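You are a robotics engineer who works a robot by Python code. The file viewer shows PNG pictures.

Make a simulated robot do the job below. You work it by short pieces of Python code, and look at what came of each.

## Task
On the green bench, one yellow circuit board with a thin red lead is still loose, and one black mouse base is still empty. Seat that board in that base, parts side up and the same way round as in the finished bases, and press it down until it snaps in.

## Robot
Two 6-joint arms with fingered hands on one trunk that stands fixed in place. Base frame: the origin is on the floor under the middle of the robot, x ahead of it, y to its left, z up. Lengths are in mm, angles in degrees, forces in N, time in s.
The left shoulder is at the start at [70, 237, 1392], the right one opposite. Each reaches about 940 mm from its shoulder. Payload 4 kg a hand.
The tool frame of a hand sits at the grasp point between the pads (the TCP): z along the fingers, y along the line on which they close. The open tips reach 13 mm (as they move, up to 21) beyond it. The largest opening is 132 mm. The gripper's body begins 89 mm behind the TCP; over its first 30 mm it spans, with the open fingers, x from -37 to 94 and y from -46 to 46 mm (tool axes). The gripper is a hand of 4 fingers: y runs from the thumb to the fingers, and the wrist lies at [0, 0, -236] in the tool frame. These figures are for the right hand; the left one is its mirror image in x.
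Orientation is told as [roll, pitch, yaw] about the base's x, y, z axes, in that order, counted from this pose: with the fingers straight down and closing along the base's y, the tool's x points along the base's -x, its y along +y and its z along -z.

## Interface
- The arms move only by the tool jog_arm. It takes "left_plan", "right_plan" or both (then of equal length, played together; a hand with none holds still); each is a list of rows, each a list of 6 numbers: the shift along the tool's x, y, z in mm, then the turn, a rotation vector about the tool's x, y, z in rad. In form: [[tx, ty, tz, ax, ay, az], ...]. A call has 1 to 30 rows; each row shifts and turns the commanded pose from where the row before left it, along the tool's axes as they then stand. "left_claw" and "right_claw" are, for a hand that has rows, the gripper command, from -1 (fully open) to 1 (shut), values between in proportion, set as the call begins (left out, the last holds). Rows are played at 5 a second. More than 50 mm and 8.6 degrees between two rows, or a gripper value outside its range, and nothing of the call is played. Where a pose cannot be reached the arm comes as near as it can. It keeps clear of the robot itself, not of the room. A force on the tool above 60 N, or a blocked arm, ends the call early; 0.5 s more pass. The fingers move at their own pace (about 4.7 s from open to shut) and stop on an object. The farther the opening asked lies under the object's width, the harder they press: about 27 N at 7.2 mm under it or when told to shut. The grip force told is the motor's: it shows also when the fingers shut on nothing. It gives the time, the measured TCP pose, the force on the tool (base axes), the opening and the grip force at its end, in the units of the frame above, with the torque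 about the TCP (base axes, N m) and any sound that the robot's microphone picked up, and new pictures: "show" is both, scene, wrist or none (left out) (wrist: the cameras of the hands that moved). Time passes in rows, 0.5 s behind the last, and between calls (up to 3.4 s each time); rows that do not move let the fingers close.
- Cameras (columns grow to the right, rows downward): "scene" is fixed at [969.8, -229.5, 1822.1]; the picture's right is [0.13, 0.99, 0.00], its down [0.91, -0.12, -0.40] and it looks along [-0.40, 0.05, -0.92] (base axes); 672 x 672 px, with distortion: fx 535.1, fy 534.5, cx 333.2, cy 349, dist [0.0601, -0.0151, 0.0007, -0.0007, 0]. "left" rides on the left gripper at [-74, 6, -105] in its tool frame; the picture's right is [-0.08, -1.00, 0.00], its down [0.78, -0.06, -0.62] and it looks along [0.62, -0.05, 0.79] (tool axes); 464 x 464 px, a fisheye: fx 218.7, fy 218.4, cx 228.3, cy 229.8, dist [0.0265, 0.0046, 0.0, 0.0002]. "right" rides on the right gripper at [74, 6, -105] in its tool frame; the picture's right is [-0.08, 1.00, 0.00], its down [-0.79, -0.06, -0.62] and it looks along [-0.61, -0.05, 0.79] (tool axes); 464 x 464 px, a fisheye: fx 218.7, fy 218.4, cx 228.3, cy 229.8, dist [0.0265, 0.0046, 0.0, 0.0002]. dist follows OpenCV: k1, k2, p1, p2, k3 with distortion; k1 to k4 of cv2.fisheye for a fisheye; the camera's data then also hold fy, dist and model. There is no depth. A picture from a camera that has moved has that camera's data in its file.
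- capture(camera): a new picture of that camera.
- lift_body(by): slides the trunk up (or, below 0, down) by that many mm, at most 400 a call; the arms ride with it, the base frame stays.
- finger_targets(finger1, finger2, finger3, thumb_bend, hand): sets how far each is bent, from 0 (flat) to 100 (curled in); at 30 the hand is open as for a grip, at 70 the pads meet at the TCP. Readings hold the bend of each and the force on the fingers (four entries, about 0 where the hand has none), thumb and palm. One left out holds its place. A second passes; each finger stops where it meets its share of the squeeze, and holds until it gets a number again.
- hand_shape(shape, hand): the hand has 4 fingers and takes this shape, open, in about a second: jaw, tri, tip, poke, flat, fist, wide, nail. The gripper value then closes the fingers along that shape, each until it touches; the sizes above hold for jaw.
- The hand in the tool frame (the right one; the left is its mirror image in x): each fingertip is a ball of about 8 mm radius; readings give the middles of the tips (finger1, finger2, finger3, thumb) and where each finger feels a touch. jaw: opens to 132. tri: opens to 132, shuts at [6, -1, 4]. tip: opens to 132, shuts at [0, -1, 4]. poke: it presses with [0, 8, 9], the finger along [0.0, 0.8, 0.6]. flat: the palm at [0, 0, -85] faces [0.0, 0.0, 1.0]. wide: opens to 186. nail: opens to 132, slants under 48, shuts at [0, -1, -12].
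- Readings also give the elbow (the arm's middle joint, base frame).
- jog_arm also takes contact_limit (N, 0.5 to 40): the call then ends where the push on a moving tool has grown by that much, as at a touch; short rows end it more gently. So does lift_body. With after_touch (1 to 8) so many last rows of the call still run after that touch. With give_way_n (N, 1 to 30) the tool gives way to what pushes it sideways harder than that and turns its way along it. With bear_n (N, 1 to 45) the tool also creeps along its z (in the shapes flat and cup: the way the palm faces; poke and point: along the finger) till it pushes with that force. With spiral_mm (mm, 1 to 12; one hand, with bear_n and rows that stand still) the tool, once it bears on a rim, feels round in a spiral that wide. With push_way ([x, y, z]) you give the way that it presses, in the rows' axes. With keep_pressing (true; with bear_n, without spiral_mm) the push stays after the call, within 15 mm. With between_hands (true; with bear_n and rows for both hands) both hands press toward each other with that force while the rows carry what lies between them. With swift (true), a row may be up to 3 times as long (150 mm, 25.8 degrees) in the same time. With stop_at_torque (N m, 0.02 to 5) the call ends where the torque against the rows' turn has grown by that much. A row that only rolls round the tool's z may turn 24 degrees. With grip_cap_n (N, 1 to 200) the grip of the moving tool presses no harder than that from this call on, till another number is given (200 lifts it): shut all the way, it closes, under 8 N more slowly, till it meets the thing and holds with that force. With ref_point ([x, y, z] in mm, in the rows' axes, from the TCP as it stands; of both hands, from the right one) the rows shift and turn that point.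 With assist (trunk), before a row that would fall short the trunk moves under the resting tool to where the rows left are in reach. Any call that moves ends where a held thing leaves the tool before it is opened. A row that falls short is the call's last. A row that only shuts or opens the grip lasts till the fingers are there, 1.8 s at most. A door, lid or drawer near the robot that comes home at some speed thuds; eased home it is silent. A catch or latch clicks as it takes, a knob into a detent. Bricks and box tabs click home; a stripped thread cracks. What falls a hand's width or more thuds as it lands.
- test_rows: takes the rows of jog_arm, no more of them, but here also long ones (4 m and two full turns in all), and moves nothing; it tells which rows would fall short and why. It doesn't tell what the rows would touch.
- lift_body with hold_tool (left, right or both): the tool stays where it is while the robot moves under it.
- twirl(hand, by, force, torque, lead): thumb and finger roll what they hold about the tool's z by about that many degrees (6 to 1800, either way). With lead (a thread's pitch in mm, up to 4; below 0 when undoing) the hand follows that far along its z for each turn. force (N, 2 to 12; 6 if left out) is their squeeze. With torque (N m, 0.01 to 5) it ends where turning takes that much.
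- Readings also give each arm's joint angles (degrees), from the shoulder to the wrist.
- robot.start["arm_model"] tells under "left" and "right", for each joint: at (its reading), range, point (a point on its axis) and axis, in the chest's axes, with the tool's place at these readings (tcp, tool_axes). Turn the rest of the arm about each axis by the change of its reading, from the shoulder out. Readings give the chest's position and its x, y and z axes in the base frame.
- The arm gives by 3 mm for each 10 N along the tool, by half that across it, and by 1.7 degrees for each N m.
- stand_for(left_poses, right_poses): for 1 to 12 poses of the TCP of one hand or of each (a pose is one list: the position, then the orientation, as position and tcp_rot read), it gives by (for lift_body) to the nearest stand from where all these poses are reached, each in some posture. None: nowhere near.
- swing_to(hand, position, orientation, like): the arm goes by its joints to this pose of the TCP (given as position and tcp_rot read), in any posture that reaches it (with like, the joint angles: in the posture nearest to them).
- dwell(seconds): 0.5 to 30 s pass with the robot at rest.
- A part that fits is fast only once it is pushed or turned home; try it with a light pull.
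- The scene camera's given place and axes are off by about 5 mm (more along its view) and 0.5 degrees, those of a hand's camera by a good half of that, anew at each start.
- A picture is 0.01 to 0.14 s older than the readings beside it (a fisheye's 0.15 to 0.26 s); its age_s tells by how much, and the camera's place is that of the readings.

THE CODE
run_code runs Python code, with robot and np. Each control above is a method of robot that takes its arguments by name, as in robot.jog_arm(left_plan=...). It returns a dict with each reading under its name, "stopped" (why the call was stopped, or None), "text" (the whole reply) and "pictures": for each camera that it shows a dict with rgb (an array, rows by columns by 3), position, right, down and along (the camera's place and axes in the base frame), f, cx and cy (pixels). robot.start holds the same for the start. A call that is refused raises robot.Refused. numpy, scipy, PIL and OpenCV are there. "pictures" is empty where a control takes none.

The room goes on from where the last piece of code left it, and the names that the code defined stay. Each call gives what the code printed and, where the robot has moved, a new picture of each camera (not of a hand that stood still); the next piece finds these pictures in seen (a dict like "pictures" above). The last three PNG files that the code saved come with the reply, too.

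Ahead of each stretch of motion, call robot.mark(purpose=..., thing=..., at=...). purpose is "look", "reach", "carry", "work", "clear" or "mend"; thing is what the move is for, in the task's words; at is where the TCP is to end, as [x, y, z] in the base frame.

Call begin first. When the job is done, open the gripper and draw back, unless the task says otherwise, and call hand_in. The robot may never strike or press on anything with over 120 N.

Request:
begin()

```text
The code runs in /workdir/runs/start0.
time: 0.0
left_position: [699.1, 236.9, 1008.8]
left_tcp_rot: [0.0, 0.0, 0.1]
left_wrist_force: [-0.4, -0.3, -0.3]
left_wrist_torque: [-0.02, -0.03, 0.02]
left_finger_gap: 131.6
left_gripper_force: 0.0
left_shape: jaw
left_bend: [30.0, 30.0, 30.0, 30.0]
left_finger forces: [0.0, 0.0, 0.0, 0.0, 0.0, 0.1]
left_fingertips: [[-23.2, 74.3, 4.3], [0.8, 73.3, 5.0], [22.7, 74.7, 5.7], [0.8, -76.0, 4.3]]
left_joint angles: [49.2, 0.0, 0.0, 56.8, 0.0, -106.0, 90.0]
left_elbow: [362.0, 237.1, 1182.9]
right_position: [320.8, -406.3, 959.7]
right_tcp_rot: [0.0, 0.0, 0.1]
right_wrist_force: [-1.0, -0.3, 0.0]
right_wrist_torque: [-0.04, 0.0, 0.0]
right_finger_gap: 131.7
right_gripper_force: 0.1
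right_shape: jaw
right_bend: [30.0, 30.0, 30.0, 30.0]
right_finger forces: [0.0, 0.0, 0.0, 0.0, 0.0, 0.0]
right_fingertips: [[23.2, 74.0, 5.6], [-0.3, 73.1, 5.1], [-22.8, 74.9, 6.0], [-0.6, -74.6, 3.6]]
right_joint angles: [-35.7, 85.7, 0.0, 128.5, 63.1, -65.2, -46.9]
right_elbow: [78.7, -595.9, 1354.5]
trunk travel left (down, up): [-875.0, 65.0]
chest position: [0.3, -0.4, 1391.3]
chest axes: [[1.0, 0.0001, -0.0003], [-0.0001, 1.0, 0.0001], [0.0003, -0.0001, 1.0]]
at 0 s; pictures: scene, right, left
```

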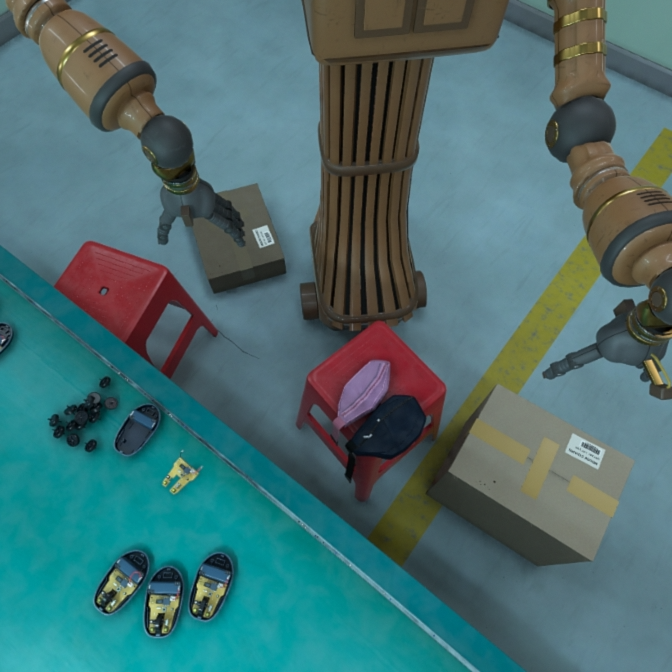

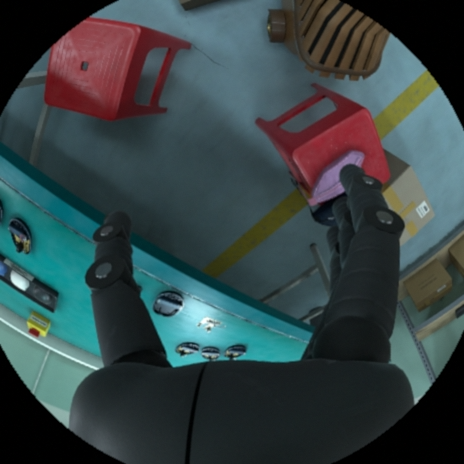

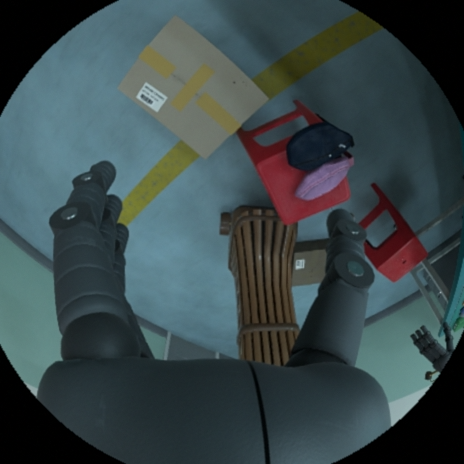

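```python
from PIL import Image
import cv2
print(robot.start.keys())
P=robot.start['pictures']
for k,v in P.items():
    print(k,{a:(b if a!='rgb' else b.shape) for a,b in v.items()})
print(robot.start['arm_model'])
def crop(img,x0,y0,x1,y1,s,name):
    Image.fromarray(img[y0:y1,x0:x1].astype(np.uint8)).resize(((x1-x0)*s,(y1-y0)*s),Image.BICUBIC).save(name)
crop(P['scene']['rgb'],100,390,220,510,8,'a.png')
crop(P['scene']['rgb'],85,535,245,650,6,'b.png')
crop(P['right']['rgb'],140,275,260,370,8,'c.png')
```

```text
dict_keys(['stopped', 'text', 'time', 'left_position', 'left_tcp_rot', 'left_wrist_force', 'left_wrist_torque', 'left_finger_gap', 'left_gripper_force', 'left_shape', 'left_bend', 'left_finger forces', 'left_fingertips', 'left_joint angles', 'left_elbow', 'right_position', 'right_tcp_rot', 'right_wrist_force', 'right_wrist_torque', 'right_finger_gap', 'right_gripper_force', 'right_shape', 'right_bend', 'right_finger forces', 'right_fingertips', 'right_joint angles', 'right_elbow', 'trunk travel left (down, up)', 'chest position', 'chest axes', 'pictures', 'arm_model'])
scene {'position': array([ 969.8, -229.5, 1822.1]), 'right': array([0.1268, 0.9919, 0.    ]), 'down': array([ 0.9081, -0.1161, -0.4023]), 'along': array([-0.399 ,  0.051 , -0.9155]), 'f': 535.1, 'cx': 333.2, 'cy': 349.0, 'fy': 534.5, 'dist': array([ 0.0601, -0.0151,  0.0007, -0.0007,  0.    ]), 'model': 'radial', 'age_s': 0.059, 'rgb': (672, 672, 3)}
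right {'position': array([ 247.3, -401.7, 1065.1]), 'right': array([ 7.650e-02,  9.971e-01, -1.000e-04]), 'down': array([ 0.7843, -0.06  ,  0.6175]), 'along': array([ 0.6157, -0.0473, -0.7865]), 'f': 218.7, 'cx': 228.3, 'cy': 229.8, 'fy': 218.4, 'dist': array([0.0265, 0.0046, 0.    , 0.0002]), 'model': 'fisheye', 'age_s': 0.233, 'rgb': (464, 464, 3)}
left {'position': array([ 773.5,  241.6, 1114.1]), 'right': array([ 0.0782, -0.9969, -0.0011]), 'down': array([-0.7843, -0.0622,  0.6172]), 'along': array([-0.6154, -0.0474, -0.7867]), 'f': 218.7, 'cx': 228.3, 'cy': 229.8, 'fy': 218.4, 'dist': array([0.0265, 0.0046, 0.    , 0.0002]), 'model': 'fisheye', 'age_s': 0.228, 'rgb': (464, 464, 3)}
{'left': {'at': [49.22, -0.01, 0.0, 56.77, -0.04, -106.0, 89.96], 'range': [[-66.0, 170.0], [-23.0, 147.0], [0.0, 0.0], [2.0, 144.0], [-164.0, 164.0], [-115.0, 115.0], [-172.0, 172.0]], 'point': [[69.6, 163.9, 0.3], [69.6, 236.8, 0.3], [151.0, 236.8, -69.9], [361.5, 236.7, -210.0], [475.2, 236.7, -209.9], [698.4, 236.7, -145.9], [698.4, 236.7, -200.9]], 'axis': [[0.0, -1.0, 0.0001], [0.6529, 0.0, 0.7575], [0.0, 0.0, 0.0], [-0.0002, -1.0, 0.0002], [-0.9612, 0.0001, -0.2759], [0.0, -1.0, -0.0004], [-0.0002, -0.0004, 1.0]], 'slides': [False, False, False, False, False, False, False], 'tcp': [698.5, 236.7, -382.2], 'tool_axes': [[-1.0, 0.0007, -0.0002], [0.0007, 1.0, 0.0004], [0.0002, 0.0004, -1.0]]}, 'right': {'at': [-35.7, 85.67, 0.0, 128.46, 63.09, -65.24, -46.93], 'range': [[-66.0, 170.0], [-23.0, 147.0], [0.0, 0.0], [2.0, 144.0], [-164.0, 164.0], [-115.0, 115.0], [-172.0, 172.0]], 'point': [[69.6, -163.7, 0.3], [69.6, -236.6, 0.3], [64.8, -343.8, -6.3], [79.2, -594.0, -39.9], [166.4, -550.6, -98.5], [320.5, -406.6, -195.8], [320.5, -406.6, -250.8]], 'axis': [[0.0, -1.0, 0.0001], [-0.8123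, 0.0, 0.5833], [0.0, 0.0, 0.0], [0.5816, -0.0755, 0.8099], [0.6634, 0.6202, -0.4186], [0.683, -0.7304, 0.0002], [0.0003, 0.0, -1.0]], 'slides': [False, False, False, False, False, False, False], 'tcp': [320.6, -406.6, -432.1], 'tool_axes': [[-1.0, -0.0001, -0.0003], [-0.0001, 1.0, 0.0], [0.0003, 0.0, -1.0]]}}
at 0 s; pictures: a.png, b.png, c.png
```

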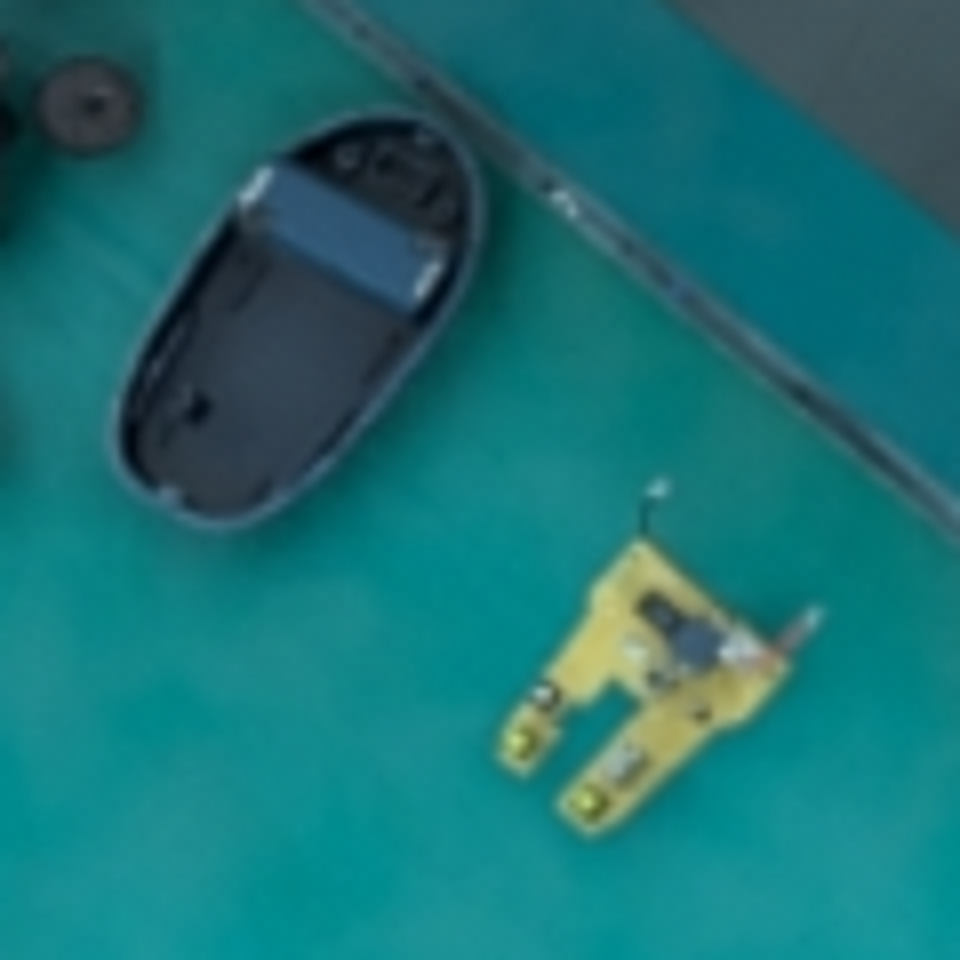

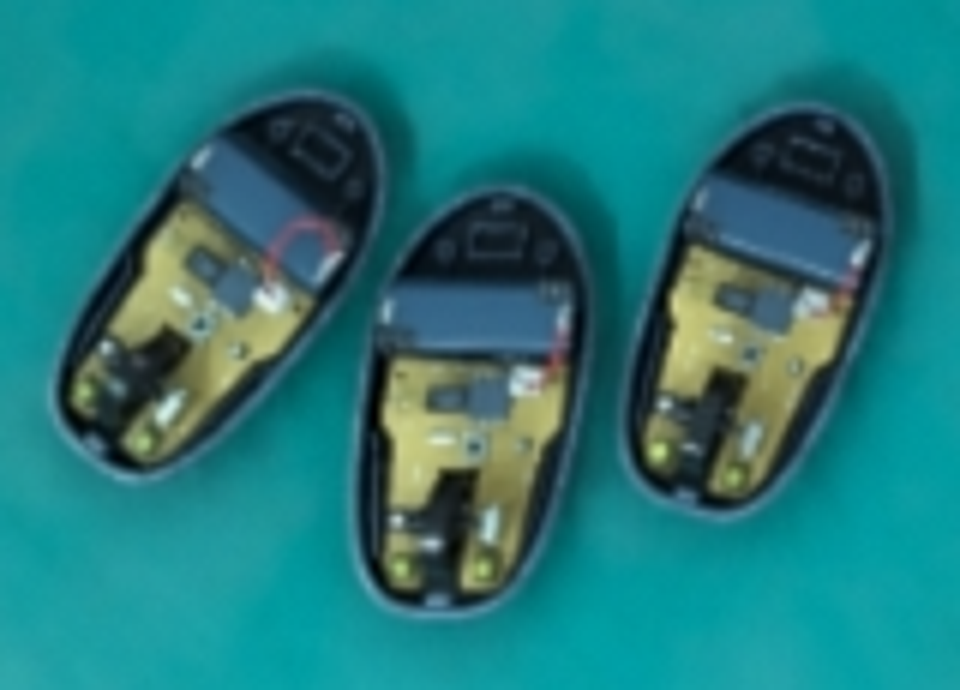

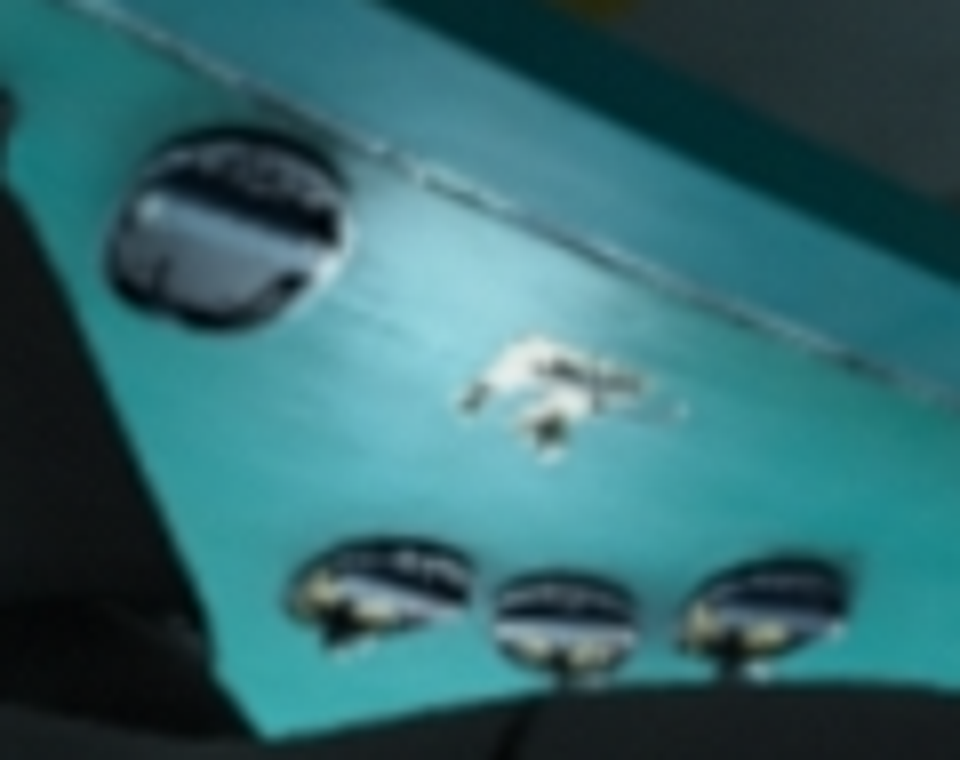

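```python
from scipy.spatial.transform import Rotation as Rot
def Kmat(c): return np.array([[c['f'],0,c['cx']],[0,c['fy'],c['cy']],[0,0,1.]])
def Rc(c):
    M=np.stack([c['right'],c['down'],c['along']],1); u,s,vt=np.linalg.svd(M); return u@vt
def ray(c,uv):
    uv=np.array(uv,float).reshape(-1,1,2)
    if c['model']=='fisheye':
        d=np.array(c['dist'],float)[:4]
        x=(uv[:,0,0]-c['cx'])/c['f']; y=(uv[:,0,1]-c['cy'])/c['fy']
        td=np.hypot(x,y); th=td.copy()
        for _ in range(20):
            th=td/(1+d[0]*th**2+d[1]*th**4+d[2]*th**6+d[3]*th**8)
        s=np.sin(th)/np.maximum(td,1e-9)
        v=np.stack([x*s,y*s,np.cos(th)],1)
    else:
        p=cv2.undistortPoints(uv,Kmat(c),np.array(c['dist'],float)).reshape(-1,2)
        v=np.c_[p,np.ones(len(p))]; v/=np.linalg.norm(v,axis=1)[:,None]
    return v@Rc(c).T
def proj(c,X):
    X=np.array(X,float).reshape(-1,3); p=(X-c['position'])@Rc(c)
    if c['model']=='fisheye':
        d=c['dist']; r=np.hypot(p[:,0],p[:,1]); th=np.arctan2(r,p[:,2])
        td=th*(1+d[0]*th**2+d[1]*th**4+d[2]*th**6+d[3]*th**8); s=td/np.maximum(r,1e-9)
        return np.stack([c['cx']+c['f']*p[:,0]*s,c['cy']+c['fy']*p[:,1]*s],1)
    k1,k2,p1,p2,k3=c['dist']; x=p[:,0]/p[:,2]; y=p[:,1]/p[:,2]; r2=x*x+y*y
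    q=1+k1*r2+k2*r2**2+k3*r2**3
    return np.stack([c['cx']+c['f']*(x*q+2*p1*x*y+p2*(r2+2*x*x)),c['cy']+c['fy']*(y*q+p1*(r2+2*y*y)+2*p2*x*y)],1)
def onz(c,uv,z):
    v=ray(c,uv); t=(z-c['position'][2])/v[:,2]; return c['position']+v*t[:,None]
def tri(obs):
    A=np.zeros((3,3));b=np.zeros(3)
    for c,uv in obs:
        v=ray(c,uv)[0]; M=np.eye(3)-np.outer(v,v); A+=M;b+=M@c['position']
    X=np.linalg.solve(A,b)
    return X,[np.round(proj(c,X)[0]-uv,1) for c,uv in obs]
def avgcap(cam,n=8):
    ims=[]
    for i in range(n):
        r=robot.capture(camera=cam); c=r['pictures'][cam]; ims.append(c['rgb'].astype(float))
    c=dict(c); c['rgb']=np.mean(ims,0); return c
np.set_printoptions(precision=2,suppress=True)
S0=avgcap('scene'); R0=avgcap('right')
def cp(x,y,x0,y0,s): return (x0+(x+.5)/s-.5,y0+(y+.5)/s-.5)
for n,a,b in [('btnL',cp(520,742,100,390,8),cp(475,400,140,275,8)),('btnR',cp(590,803,100,390,8),cp(547,432,140,275,8)),
  ('batL',cp(257,187,100,390,8),cp(150,208,140,275,8)),('batR',cp(427,280,100,390,8),cp(327,265,140,275,8)),('leadtip',cp(815,613,100,390,8),cp(682,410,140,275,8)),('mark',cp(563,200,100,390,8),cp(418,178,140,275,8))]:
    print(n,tri([(S0,a),(R0,b)]))
crop(S0['rgb'],100,390,220,510,8,'a.png')
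crop(S0['rgb'],85,535,245,650,6,'b.png')
crop(R0['rgb'],140,275,260,370,8,'c.png')
print(robot.capture(camera='scene')['text'])
```

```text
btnL (array([ 754.62, -516.84,  803.13]), [array([ 0.5, -0. ]), array([-0.3,  0.1])])
btnR (array([ 771.62, -497.79,  806.97]), [array([ 1.6, -0.1]), array([-1.1,  0.2])])
batL (array([ 616.78, -576.57,  819.17]), [array([-0.4, -0.1]), array([ 0.3, -0.1])])
batR (array([ 645.4 , -535.69,  818.45]), [array([0., 0.]), array([-0.,  0.])])
leadtip (array([ 736.85, -447.28,  816.59]), [array([-0.3,  0. ]), array([ 0.2, -0. ])])
mark (array([ 624.77, -507.72,  804.02]), [array([0., 0.]), array([-0.,  0.])])
taken
at 0 s; pictures: a.png, b.png, c.png
```

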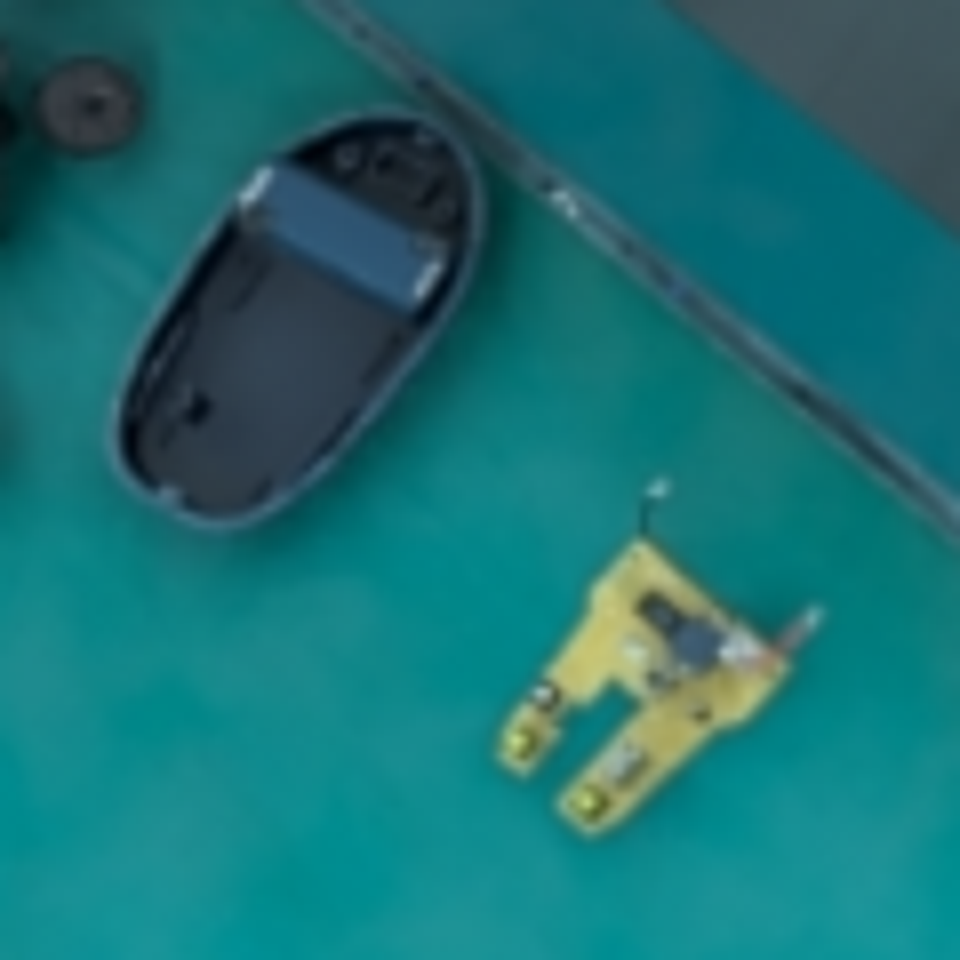

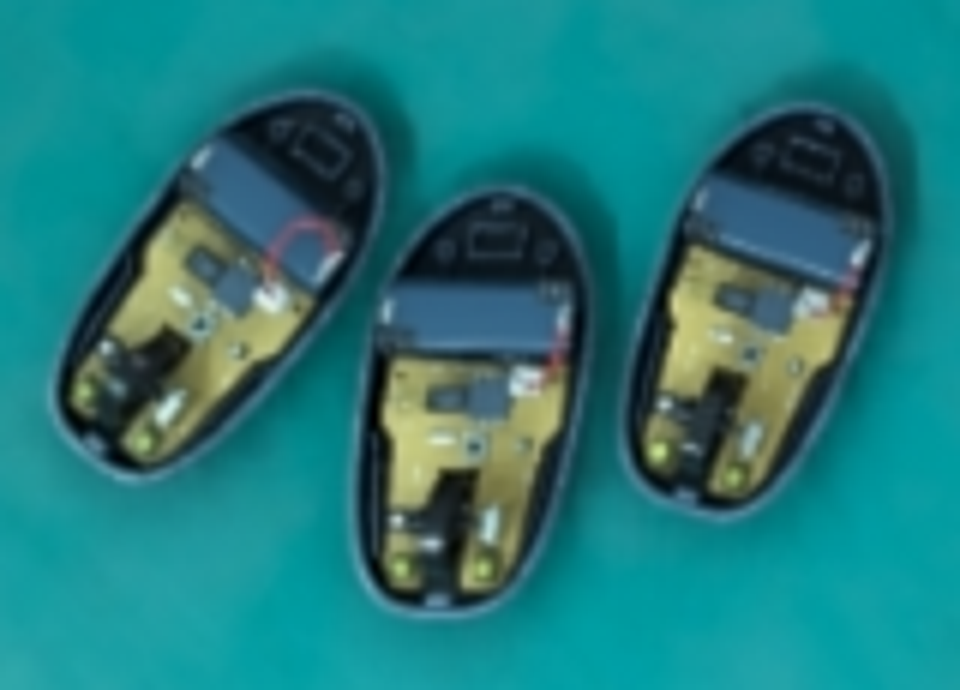

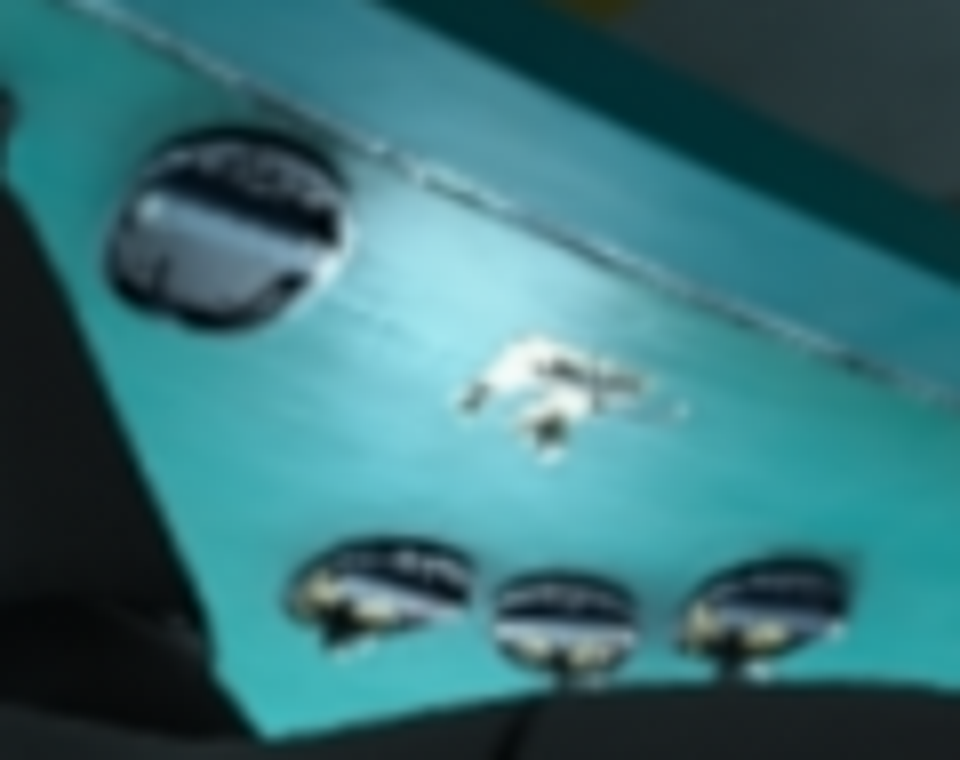

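```python
def rect(c,cen,ang,z,W,H,s,name=None,grid=10,gamma=1.0):
    # picture up = heading ang (deg), right = heading ang-90
    a=np.radians(ang); u=np.array([np.cos(a),np.sin(a)]); r=np.array([np.sin(a),-np.cos(a)])
    xs=(np.arange(int(W*s))+.5)/s-W/2; ys=H/2-(np.arange(int(H*s))+.5)/s
    XX,YY=np.meshgrid(xs,ys)
    Pw=np.array(cen)[:2]+XX[...,None]*r+YY[...,None]*u
    uv=proj(c,np.c_[Pw.reshape(-1,2),np.full(XX.size,z)]).reshape(XX.shape+(2,)).astype(np.float32)
    im=cv2.remap(c['rgb'].astype(np.float32),uv[...,0],uv[...,1],cv2.INTER_CUBIC)
    im=(255*(np.clip(im,0,255)/255)**gamma).astype(np.uint8).copy()
    if grid:
        for gx in np.arange(-(W//2//grid)*grid,W/2,grid):
            for gy in np.arange(-(H//2//grid)*grid,H/2,grid):
                cv2.circle(im,(int((gx+W/2)*s),int((H/2-gy)*s)),3 if gx==0 and gy==0 else 1,(255,0,255),-1)
    if name: Image.fromarray(im).save(name)
    return im
rect(S0,(700,-530),0,802,220,220,4,'a.png')
for n,p in dict(rearL=(640,535),rearR=(793,665),tipL=(510,768),tipR=(575,825),slot=(628,690)).items():
    print(n,onz(S0,cp(*p,100,390,8),803))
for n,p in dict(rear=(435,115),front=(160,510)).items():
    print(n,onz(S0,cp(*p,100,390,8),812))
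for n,p in dict(rear=(503,187),front=(437,615)).items():
    print(n,onz(S0,cp(*p,85,535,6),812))
rect(S0,(960,-550),0,806,300,220,3,'b.png')
```

```text
rearL [[ 709.74 -490.15  803.  ]]
rearR [[ 745.2  -455.08  803.  ]]
tipL [[ 760.12 -520.02  803.  ]]
tipR [[ 775.08 -505.22  803.  ]]
slot [[ 745.86 -493.12  803.  ]]
rear [[ 601.64 -536.3   812.  ]]
front [[ 691.08 -598.35  812.  ]]
rear [[ 899.53 -507.41  812.  ]]
front [[1004.71 -524.05  812.  ]]
at 0 s; pictures: a.png, b.png
```

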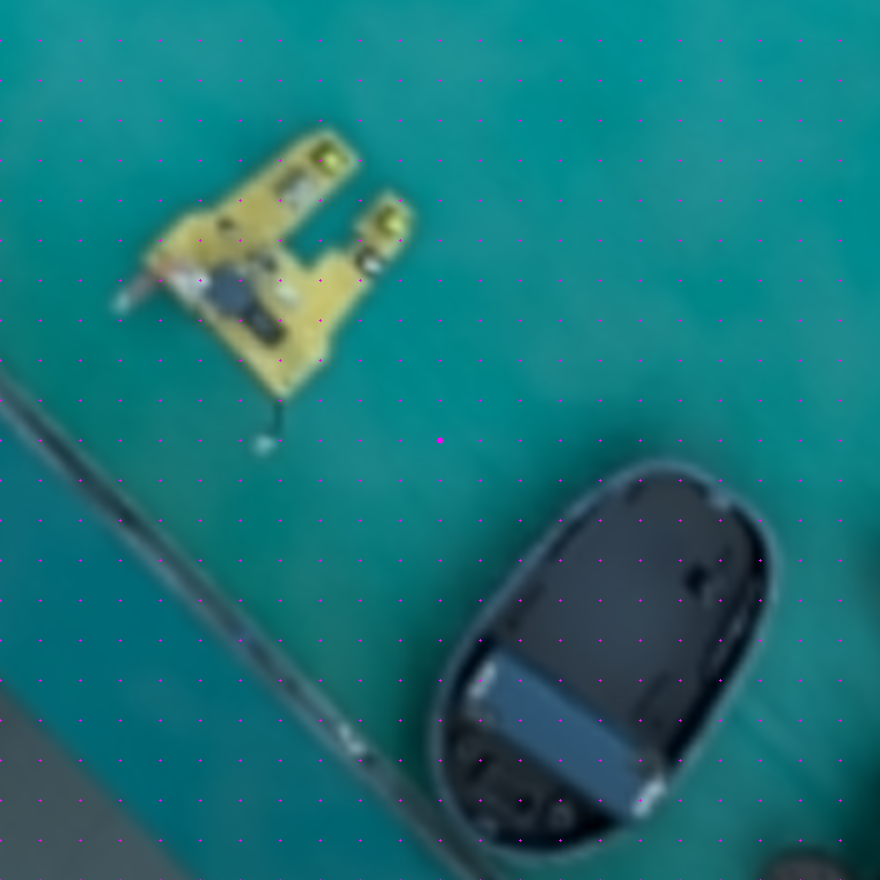

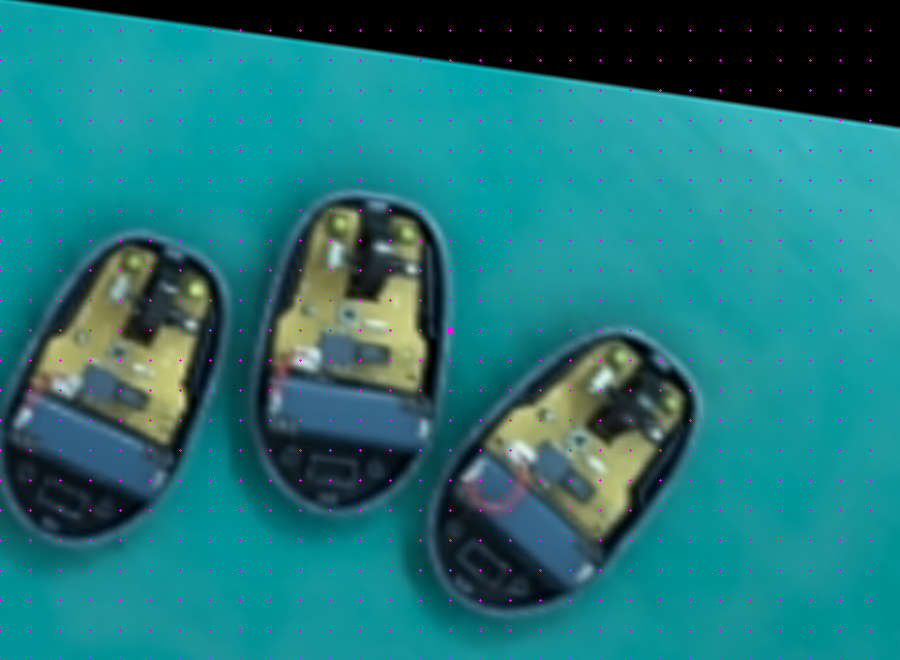

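```python
R00=np.diag([-1.,1,-1])
def Rof(rpy): return Rot.from_euler('xyz',rpy,degrees=True).as_matrix()@R00
def rpyof(R): return Rot.from_matrix(R@R00.T).as_euler('xyz',degrees=True)
for pitch in [0,-4,-6,-8,-10,-15,-20]:
    for yaw in [-44]:
        try:
            r=robot.stand_for(right_poses=[[742,-487,810,0,pitch,yaw],[742,-487,870,0,pitch,yaw],[660,-577,815,0,pitch,yaw+10]])
            print(pitch,yaw,r['text'])
        except robot.Refused as e: print(pitch,e)
AM=robot.start['arm_model']['right']
def fk(q):
    T=np.eye(4); pts=[]
    for i in range(7):
        ax=np.array(AM['axis'][i]); p=np.array(AM['point'][i])
        pts.append((T@np.r_[p,1])[:3])
        if np.linalg.norm(ax)<.5: continue
        R=Rot.from_rotvec(ax/np.linalg.norm(ax)*np.radians(q[i]-AM['at'][i])).as_matrix()
        M=np.eye(4);M[:3,:3]=R;M[:3,3]=p-R@p; T=T@M
    return (T@np.r_[AM['tcp'],1])[:3], T[:3,:3]@np.array(AM['tool_axes']).T, np.array(pts)
from scipy.optimize import least_squares
def ik(p,rpy,chz,q0):
    idx=[0,1,3,4,5,6]; rg=np.array(AM['range'])[idx]
    def f(x):
        q=np.zeros(7);q[idx]=x; a,R,_=fk(q)
        return np.r_[a+[0,0,chz]-p,200*Rot.from_matrix(R@Rof(rpy).T).as_rotvec()]
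    s=least_squares(f,np.array(q0)[idx],bounds=(rg[:,0],rg[:,1])); q=np.zeros(7);q[idx]=s.x
    return q,np.linalg.norm(s.fun),fk(q)[2][3]+[0,0,chz]
q0=AM['at']
for dz in [-200,-250,-300,-340]:
    print(dz,'start',ik([321,-406,960],[0,0,0],1391+dz,q0))
    for pitch in [-5,-8,-10,-15]:
        print(dz,pitch,ik([742,-487,810],[0,pitch,-44],1391+dz,q0))
L0=avgcap('left',2)
print('box',tri([(S0,(586,452)),(L0,(152,98))]))
print('bag',tri([(S0,(364,392)),(L0,(324,177))]))
print('edge',onz(S0,[(0,247),(372,545),(525,672)],800))
```

```text
0 -44 by: None
-4 -44 by: None
-6 -44 by: None
-8 -44 by: None
-10 -44 by: None
-15 -44 by: -300.0
-20 -44 by: -300.0
-200 start (array([  0.6 ,  90.05,   0.  , 135.88,  91.16, -97.81, -44.06]), np.float64(34.20553264739668), array([ 100.87, -595.02, 1191.96]))
-200 -5 (array([ 72.03,  19.39,   0.  ,  10.22,   3.78, -77.17, -64.87]), np.float64(7.254722266492296), array([ 400.88, -355.57, 1116.82]))
-200 -8 (array([ 71.91,  18.96,   0.  ,  10.22,   2.33, -75.85, -64.14]), np.float64(0.18937937886609968), array([ 401.57, -353.03, 1115.89]))
-200 -10 (array([ 63.56,  19.07,   0.  ,  26.02,   3.81, -81.95, -62.79]), np.float64(3.577059750852649e-13), array([ 386.88, -353.71, 1068.55]))
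-200 -15 (array([ 55.8 ,  18.94,   0.  ,  39.91,   3.24, -83.99, -60.59]), np.float64(2.0757791122506492e-12), array([ 367.63, -352.94, 1026.71]))
-250 start (array([  11.04,   90.05,    0.  ,  135.28,   98.58, -104.51,  -44.06]), np.float64(31.665024669958253), array([ 100.24, -595.02, 1147.62]))
-250 -5 (array([ 76.36,  19.64,   0.  ,  10.22,   2.45, -82.5 , -65.15]), np.float64(1.584237044145537), array([ 405.06, -357.04, 1092.22]))
-250 -8 (array([ 66.96,  19.71,   0.  ,  28.03,   4.06, -89.01, -63.58]), np.float64(3.9936319369081443e-13), array([ 392.37, -357.49, 1038.11]))
-250 -10 (array([ 63.49,  19.71,   0.  ,  34.42,   4.15, -90.3 , -62.75]), np.float64(4.542052134725118e-13), array([ 385.54, -357.49, 1018.77]))
-250 -15 (array([ 57.28,  19.58,   0.  ,  45.45,   3.33, -90.97, -61.  ]), np.float64(3.9999741327129956e-13), array([ 370.67, -356.73,  985.19]))
-300 start (array([  21.22,   90.05,    0.  ,  133.63,  105.55, -110.33,  -44.2 ]), np.float64(24.4752206607835), array([  98.65, -595.02, 1102.93]))
-300 -5 (array([-56.24, 147.  ,   0.  ,  70.19, 164.  , -33.31, -65.31]), np.float64(81.99195756212166), array([ 336.83, -431.81, 1232.44]))
-300 -8 (array([-56.31, 147.  ,   0.  ,  70.63, 164.  , -31.44, -65.67]), np.float64(78.32361368450869), array([ 337.  , -431.81, 1232.12]))
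-300 -10 (array([-56.37, 147.  ,   0.  ,  70.93, 164.  , -30.15, -65.93]), np.float64(76.23340637093648), array([ 337.13, -431.81, 1231.87]))
-300 -15 (array([-56.53, 147.  ,   0.  ,  71.72, 164.  , -26.79, -66.66]), np.float64(72.37395986419324), array([ 337.53, -431.81, 1231.1 ]))
-340 start (array([  28.93,   90.05,    0.  ,  131.66,  110.55, -114.34,  -44.4 ]), np.float64(15.310238879775229), array([  96.84, -595.02, 1066.71]))
-340 -5 (array([-52.98, 147.  ,   0.  ,  69.14, 164.  , -37.88, -65.36]), np.float64(79.23069957857926), array([ 328.37, -431.81, 1207.42]))
-340 -8 (array([-53.01, 147.  ,   0.  ,  69.58, 164.  , -36.06, -65.74]), np.float64(75.80827482185549), array([ 328.45, -431.81, 1207.29]))
-340 -10 (array([-53.04, 147.  ,   0.  ,  69.88, 164.  , -34.82, -66.01]), np.float64(73.91105844541583), array([ 328.52, -431.81, 1207.17]))
-340 -15 (array([-52.77, 147.  ,   0.  ,  71.37, 162.59, -31.  , -65.52]), np.float64(70.60124368371083), array([ 327.8 , -431.81, 1208.36]))
box (array([720.52, 493.64, 359.21]), [array([-0.8, -0.8]), array([-0.4, -0.6])])
bag (array([524.47, -90.92, 488.37]), [array([0. , 1.1]), array([-0.2,  0.9])])
edge [[ 184.09 -875.49  800.  ]
 [ 912.28 -152.28  800.  ]
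 [1129.73   62.92  800.  ]]
at 0 s; pictures: scene
```

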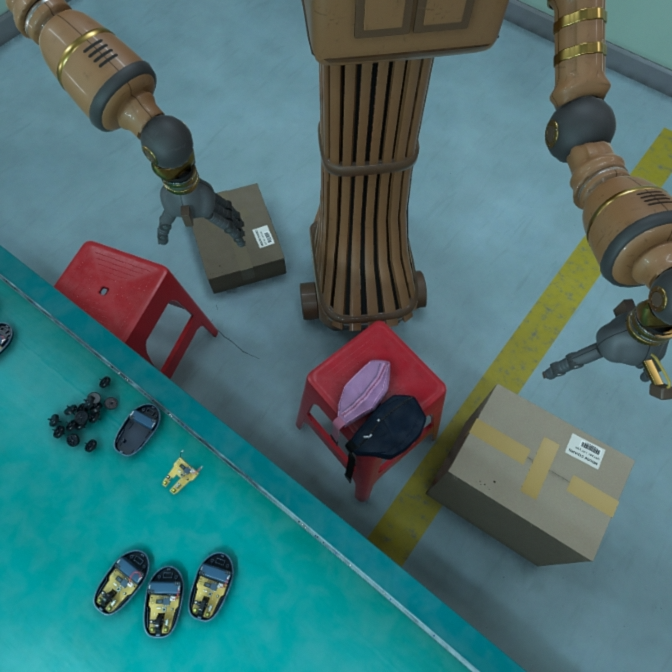

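```python
for name,p,yaw in [('board',[742,-487,815],-44),('boardhi',[742,-487,860],-44),('base',[660,-577,820],-35),('basefront',[680,-590,815],-35)]:
    out=[]
    for pitch in [0,-2,-4,-6,-8,-10,-11,-12,-13,-14,-15]:
        r=robot.stand_for(right_poses=[p+[0,pitch,yaw]]); out.append((pitch,r['by']))
    print(name,out)
def rows_between(p0,R0_,p1,R1_,n):
    rv=Rot.from_matrix(R0_.T@R1_).as_rotvec(); rows=[]; p0=np.array(p0,float);p1=np.array(p1,float)
    for i in range(n):
        Ri=R0_@Rot.from_rotvec(rv*i/n).as_matrix()
        rows.append([float(x) for x in np.r_[Ri.T@(p1-p0)/n,rv/n]])
    return rows
st=robot.start
for pitch in [-6,-8,-10,-12]:
    r=robot.test_rows(right_plan=rows_between(st['right_position'],Rof(st['right_tcp_rot']),[742,-487,815],Rof([0,pitch,-44]),12))
    print(pitch,r['text'])
```

```text
board [(0, None), (-2, None), (-4, None), (-6, None), (-8, None), (-10, None), (-11, None), (-12, None), (-13, None), (-14, -300.0), (-15, -300.0)]
boardhi [(0, None), (-2, None), (-4, None), (-6, None), (-8, None), (-10, None), (-11, None), (-12, None), (-13, None), (-14, -300.0), (-15, -300.0)]
base [(0, None), (-2, None), (-4, -300.0), (-6, -300.0), (-8, -300.0), (-10, -300.0), (-11, -300.0), (-12, -300.0), (-13, -300.0), (-14, -300.0), (-15, -300.0)]
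basefront [(0, None), (-2, None), (-4, None), (-6, None), (-8, None), (-10, -300.0), (-11, -300.0), (-12, -300.0), (-13, -300.0), (-14, -300.0), (-15, -300.0)]
-6 right hand would fall short: row 11, 12 (row 11: the arm is stretched; short by 38.0 mm and 4.0 degrees; the last pose is in reach with the trunk moved by -250.0 mm; with assist the robot looks for a place from which the rows are in reach)
right fingertips at the last pose, as now bent (base frame): [[777.0, -419.0, 808.0], [794.0, -435.0, 810.0], [810.0, -451.0, 813.0], [690.0, -542.0, 811.0]]
-8 right hand would fall short: row 11, 12 (row 11: the arm is stretched; short by 33.0 mm and 3.0 degrees; the last pose is in reach with the trunk moved by -200.0 mm; with assist the robot looks for a place from which the rows are in reach)
right fingertips at the last pose, as now bent (base frame): [[778.0, -420.0, 807.0], [794.0, -435.0, 810.0], [810.0, -451.0, 813.0], [690.0, -542.0, 811.0]]
-10 right hand would fall short: row 11, 12 (row 11: the arm is stretched; short by 27.0 mm and 3.0 degrees; the last pose is in reach with the trunk moved by -200.0 mm; with assist the robot looks for a place from which the rows are in reach)
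right fingertips at the last pose, as now bent (base frame): [[778.0, -420.0, 806.0], [794.0, -436.0, 810.0], [810.0, -452.0, 814.0], [690.0, -543.0, 811.0]]
-12 right hand would fall short: row 11, 12 (row 11: the arm is stretched; short by 21.0 mm and 2.0 degrees; the last pose is in reach with the trunk moved by -150.0 mm; with assist the robot looks for a place from which the rows are in reach)
right fingertips at the last pose, as now bent (base frame): [[778.0, -420.0, 805.0], [794.0, -435.0, 810.0], [810.0, -451.0, 815.0], [690.0, -542.0, 811.0]]
at 0 s; pictures: scene
```

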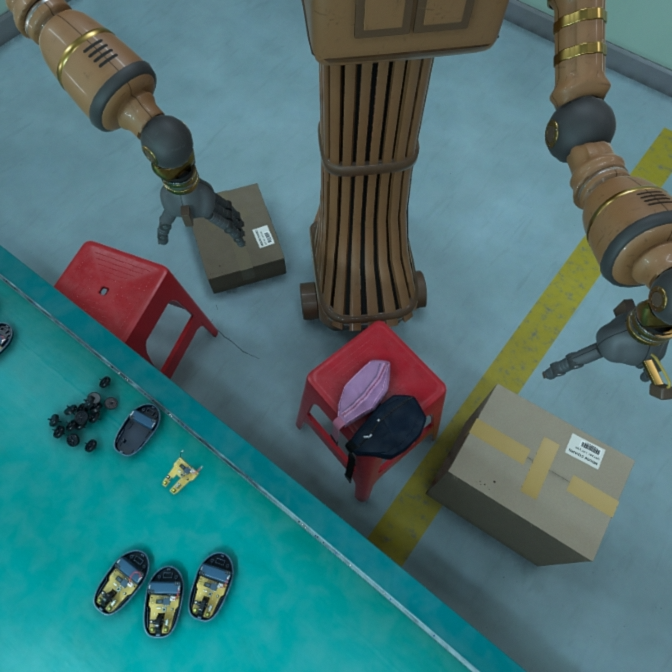

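```python
p1=[640,-515,885]; rpy1=[0,-7,-42]
rows=rows_between(st['right_position'],Rof(st['right_tcp_rot']),p1,Rof(rpy1),12)
print(robot.test_rows(right_plan=rows)['text'])
q=q0
for t in np.linspace(0,1,9):
    q,e,el=ik(np.array(st['right_position'])*(1-t)+t*np.array(p1),np.array(rpy1)*t,1391.3,q); print(q,round(e,1),el)
for dz in [-100,-200,-300]:
    q,e,el=ik(p1,rpy1,1391.3+dz,q); print(q,round(e,1),el)
for p,rp in [([742,-487,860],[0,-7,-44]),([742,-487,800],[0,-7,-44]),([660,-577,815],[0,-7,-35])]:
    q,e,el=ik(p,rp,1391.3-300,q); print(q,round(e,1),el)
Rt=Rof(st['right_tcp_rot']); camR=Rt.T@Rc(R0); camP=Rt.T@(R0['position']-st['right_position']); print(camR,camP)
def simcam(p,rpy):
    c=dict(R0);R=Rof(rpy);M=R@camR;c.update(position=np.array(p)+R@camP,right=M[:,0],down=M[:,1],along=M[:,2]);return c
for pp in [p1,[650,-560,870],[660,-540,870]]:
    c=simcam(pp,rpy1); print(pp,proj(c,[[601,-536,812],[691,-598,812],[710,-490,803],[745,-455,803],[775,-505,803]]).round().tolist())
```

```text
every row is in reach
right fingertips at the last pose, as now bent (base frame): [[673.0, -446.0, 878.0], [690.0, -461.0, 880.0], [707.0, -476.0, 883.0], [590.0, -572.0, 881.0]]
[-35.4   85.3    0.   128.5   63.07 -65.69 -47.09] 0.0 [  78.07 -593.82 1349.57]
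[-19.43  61.89   0.   121.35  55.94 -86.25 -57.37] 0.0 [  42.97 -552.75 1221.94]
[-10.1   51.72   0.   113.81  50.02 -93.41 -61.01] 0.0 [  61.52 -517.97 1167.53]
[ -2.13  44.61   0.   105.8   44.1  -96.76 -63.25] 0.0 [  91.45 -488.32 1135.47]
[  5.28  39.14   0.    97.17  38.26 -97.67 -64.64] 0.0 [ 126.38 -462.83 1117.67]
[ 12.53  34.71   0.    87.71  32.59 -96.69 -65.35] 0.0 [ 164.15 -440.71 1110.81]
[ 20.    31.02   0.    77.03  27.14 -94.03 -65.46] 0.0 [ 204.15 -421.33 1113.72]
[ 28.18  27.87   0.    64.4   21.85 -89.58 -65.05] 0.0 [ 246.86 -404.16 1127.13]
[ 38.14  25.1    0.    47.86  16.47 -82.57 -64.31] 0.0 [ 294.72 -388.67 1155.72]
[ 38.81  28.45   0.    62.49  19.07 -97.73 -61.73] 0.0 [ 291.54 -407.37 1065.72]
[  44.63   30.67    0.     69.36   20.09 -110.15  -61.04] 0.0 [ 308.52 -419.41  994.26]
[  51.26   33.26    0.     72.68   22.92 -115.    -61.01] 24.2 [ 323.01 -433.15  928.52]
[ 74.13  20.21   0.    31.07   2.52 -99.78 -64.62] 0.0 [ 401.73 -360.38 1029.83]
[ 70.04  20.03   0.    28.84   3.72 -93.66 -64.1 ] 0.0 [ 396.82 -359.35 1006.14]
[  55.56   33.4     0.     53.12   17.87 -105.32  -76.45] 0.0 [ 334.11 -433.89  948.23]
[[-0.08 -0.78 -0.62]
 [ 1.   -0.06 -0.05]
 [ 0.   -0.62  0.79]] [  73.49    4.73 -105.4 ]
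[640, -515, 885] [[177.0, 150.0], [211.0, 237.0], [297.0, 185.0], [341.0, 186.0], [316.0, 225.0]]
[650, -560, 870] [[201.0, 106.0], [233.0, 220.0], [334.0, 159.0], [379.0, 163.0], [350.0, 208.0]]
[660, -540, 870] [[172.0, 118.0], [211.0, 226.0], [311.0, 164.0], [359.0, 167.0], [331.0, 213.0]]
at 0 s; pictures: scene
```

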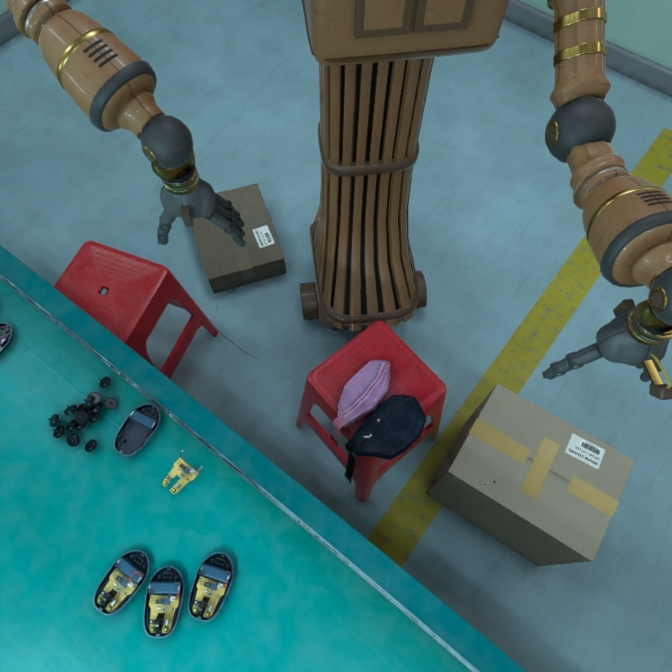

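```python
p1=[668,-540,868]; rpy1=[0,-7,-42]
def smooth_rows(p0,R0_,p1,R1_,n,via=None):
    rv=Rot.from_matrix(R0_.T@R1_).as_rotvec(); p0=np.array(p0,float);p1=np.array(p1,float)
    t=np.linspace(0,1,n+1); s=0.5*t+0.5*(3*t**2-2*t**3) if n>3 else t
    if via is None: ps=[p0+(p1-p0)*a for a in s]
    else:
        from math import comb
        cps=[p0]+[np.array(v,float) for v in via]+[p1]; m=len(cps)-1
        ps=[sum(comb(m,k)*a**k*(1-a)**(m-k)*cps[k] for k in range(m+1)) for a in s]
    rows=[]
    for i in range(n):
        Ri=R0_@Rot.from_rotvec(rv*s[i]).as_matrix()
        rows.append([float(x) for x in np.r_[Ri.T@(ps[i+1]-ps[i]),rv*(s[i+1]-s[i])]])
    return rows
def show(r):
    print('\n'.join(l for l in r['text'].split('\n') if not l.startswith('left_')))
rows=smooth_rows(st['right_position'],Rof(st['right_tcp_rot']),p1,Rof(rpy1),13,via=[[540,-490,945]])
t=robot.test_rows(right_plan=rows)['text']; print(t)
print(ik(p1,rpy1,1391.3-250,q))
if t.startswith('every'):
    robot.mark(purpose='reach',thing='loose yellow circuit board',at=p1)
    r=robot.hand_shape(shape='nail',hand='right')
    r=robot.jog_arm(right_plan=rows,show='none'); show(r)
    r1=r
```

```text
every row is in reach
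right fingertips at the last pose, as now bent (base frame): [[701.0, -471.0, 860.0], [718.0, -486.0, 863.0], [735.0, -502.0, 866.0], [618.0, -597.0, 864.0]]
(array([  54.64,   29.95,    0.  ,   57.31,   15.44, -108.19,  -66.36]), np.float64(3.5369525546232957e-13), array([ 341.05, -415.51,  987.49]))
time: 4.4
right_position: [666.1, -539.0, 866.3]
right_tcp_rot: [0.0, -6.6, -41.6]
right_wrist_force: [0.8, -0.1, 0.4]
right_wrist_torque: [-0.03, 0.01, 0.04]
right_finger_gap: 131.7
right_gripper_force: 0.1
right_shape: nail
right_bend: [0.0, 30.0, 0.0, 30.0]
right_finger forces: [0.0, 0.0, 0.0, 0.0, 0.0, 0.0]
right_fingertips: [[23.0, 102.9, -12.3], [-0.3, 73.1, 5.1], [-22.3, 103.1, -11.9], [0.3, -76.2, 4.9]]
right_joint angles: [58.7, 23.9, 0.0, 8.8, 10.8, -63.8, -72.8]
right_elbow: [366.2, -384.2, 1246.7]
right hand out of reach, approached as far as the arm can: row 13 (row 13: the arm is stretched; short by 4.0 mm and 0.0 degrees)
right joints allow a turn about the tool's z of: [240.0, -100.0]
trunk travel left (down, up): [-875.0, 65.0]
chest position: [0.4, -0.3, 1390.5]
chest axes: [[1.0, 0.0, -0.0006], [0.0, 1.0, 0.0002], [0.0006, -0.0002, 1.0]]
at 4 s; pictures: scene, right
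```

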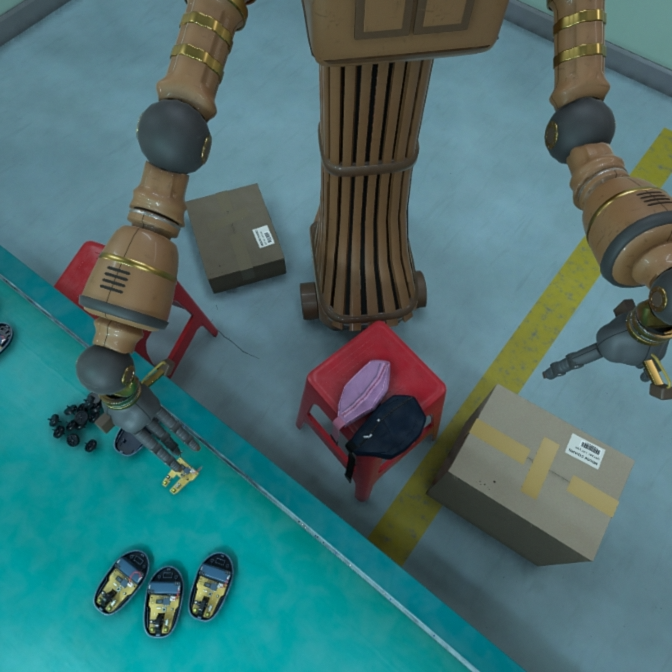

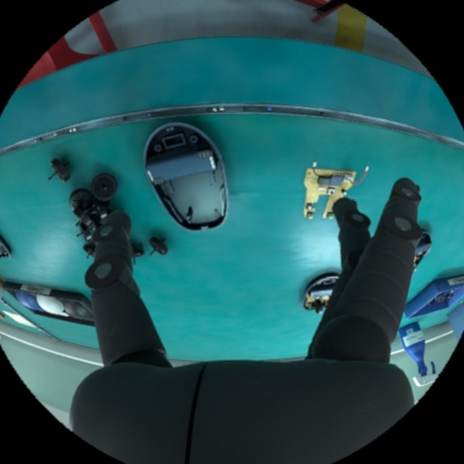

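```python
R1=avgcap('right',12); S1=avgcap('scene',4)
def crop(img,x0,y0,x1,y1,s,name,g=1.0):
    im=cv2.resize(img[y0:y1,x0:x1].astype(np.float32),None,fx=s,fy=s,interpolation=cv2.INTER_LANCZOS4)
    im=(255*(np.clip(im,0,255)/255)**g).astype(np.uint8)
    if name: Image.fromarray(im).save(name)
    return im
crop(R1['rgb'],130,115,245,240,8,'a.png',0.6)
crop(R1['rgb'],290,150,380,230,10,'b.png',0.9)
print(R1['position'],R1['along'])
```

```text
[ 605.7 -476.6  963.3] [ 0.49 -0.5  -0.71]
at 4 s; pictures: a.png, b.png
```

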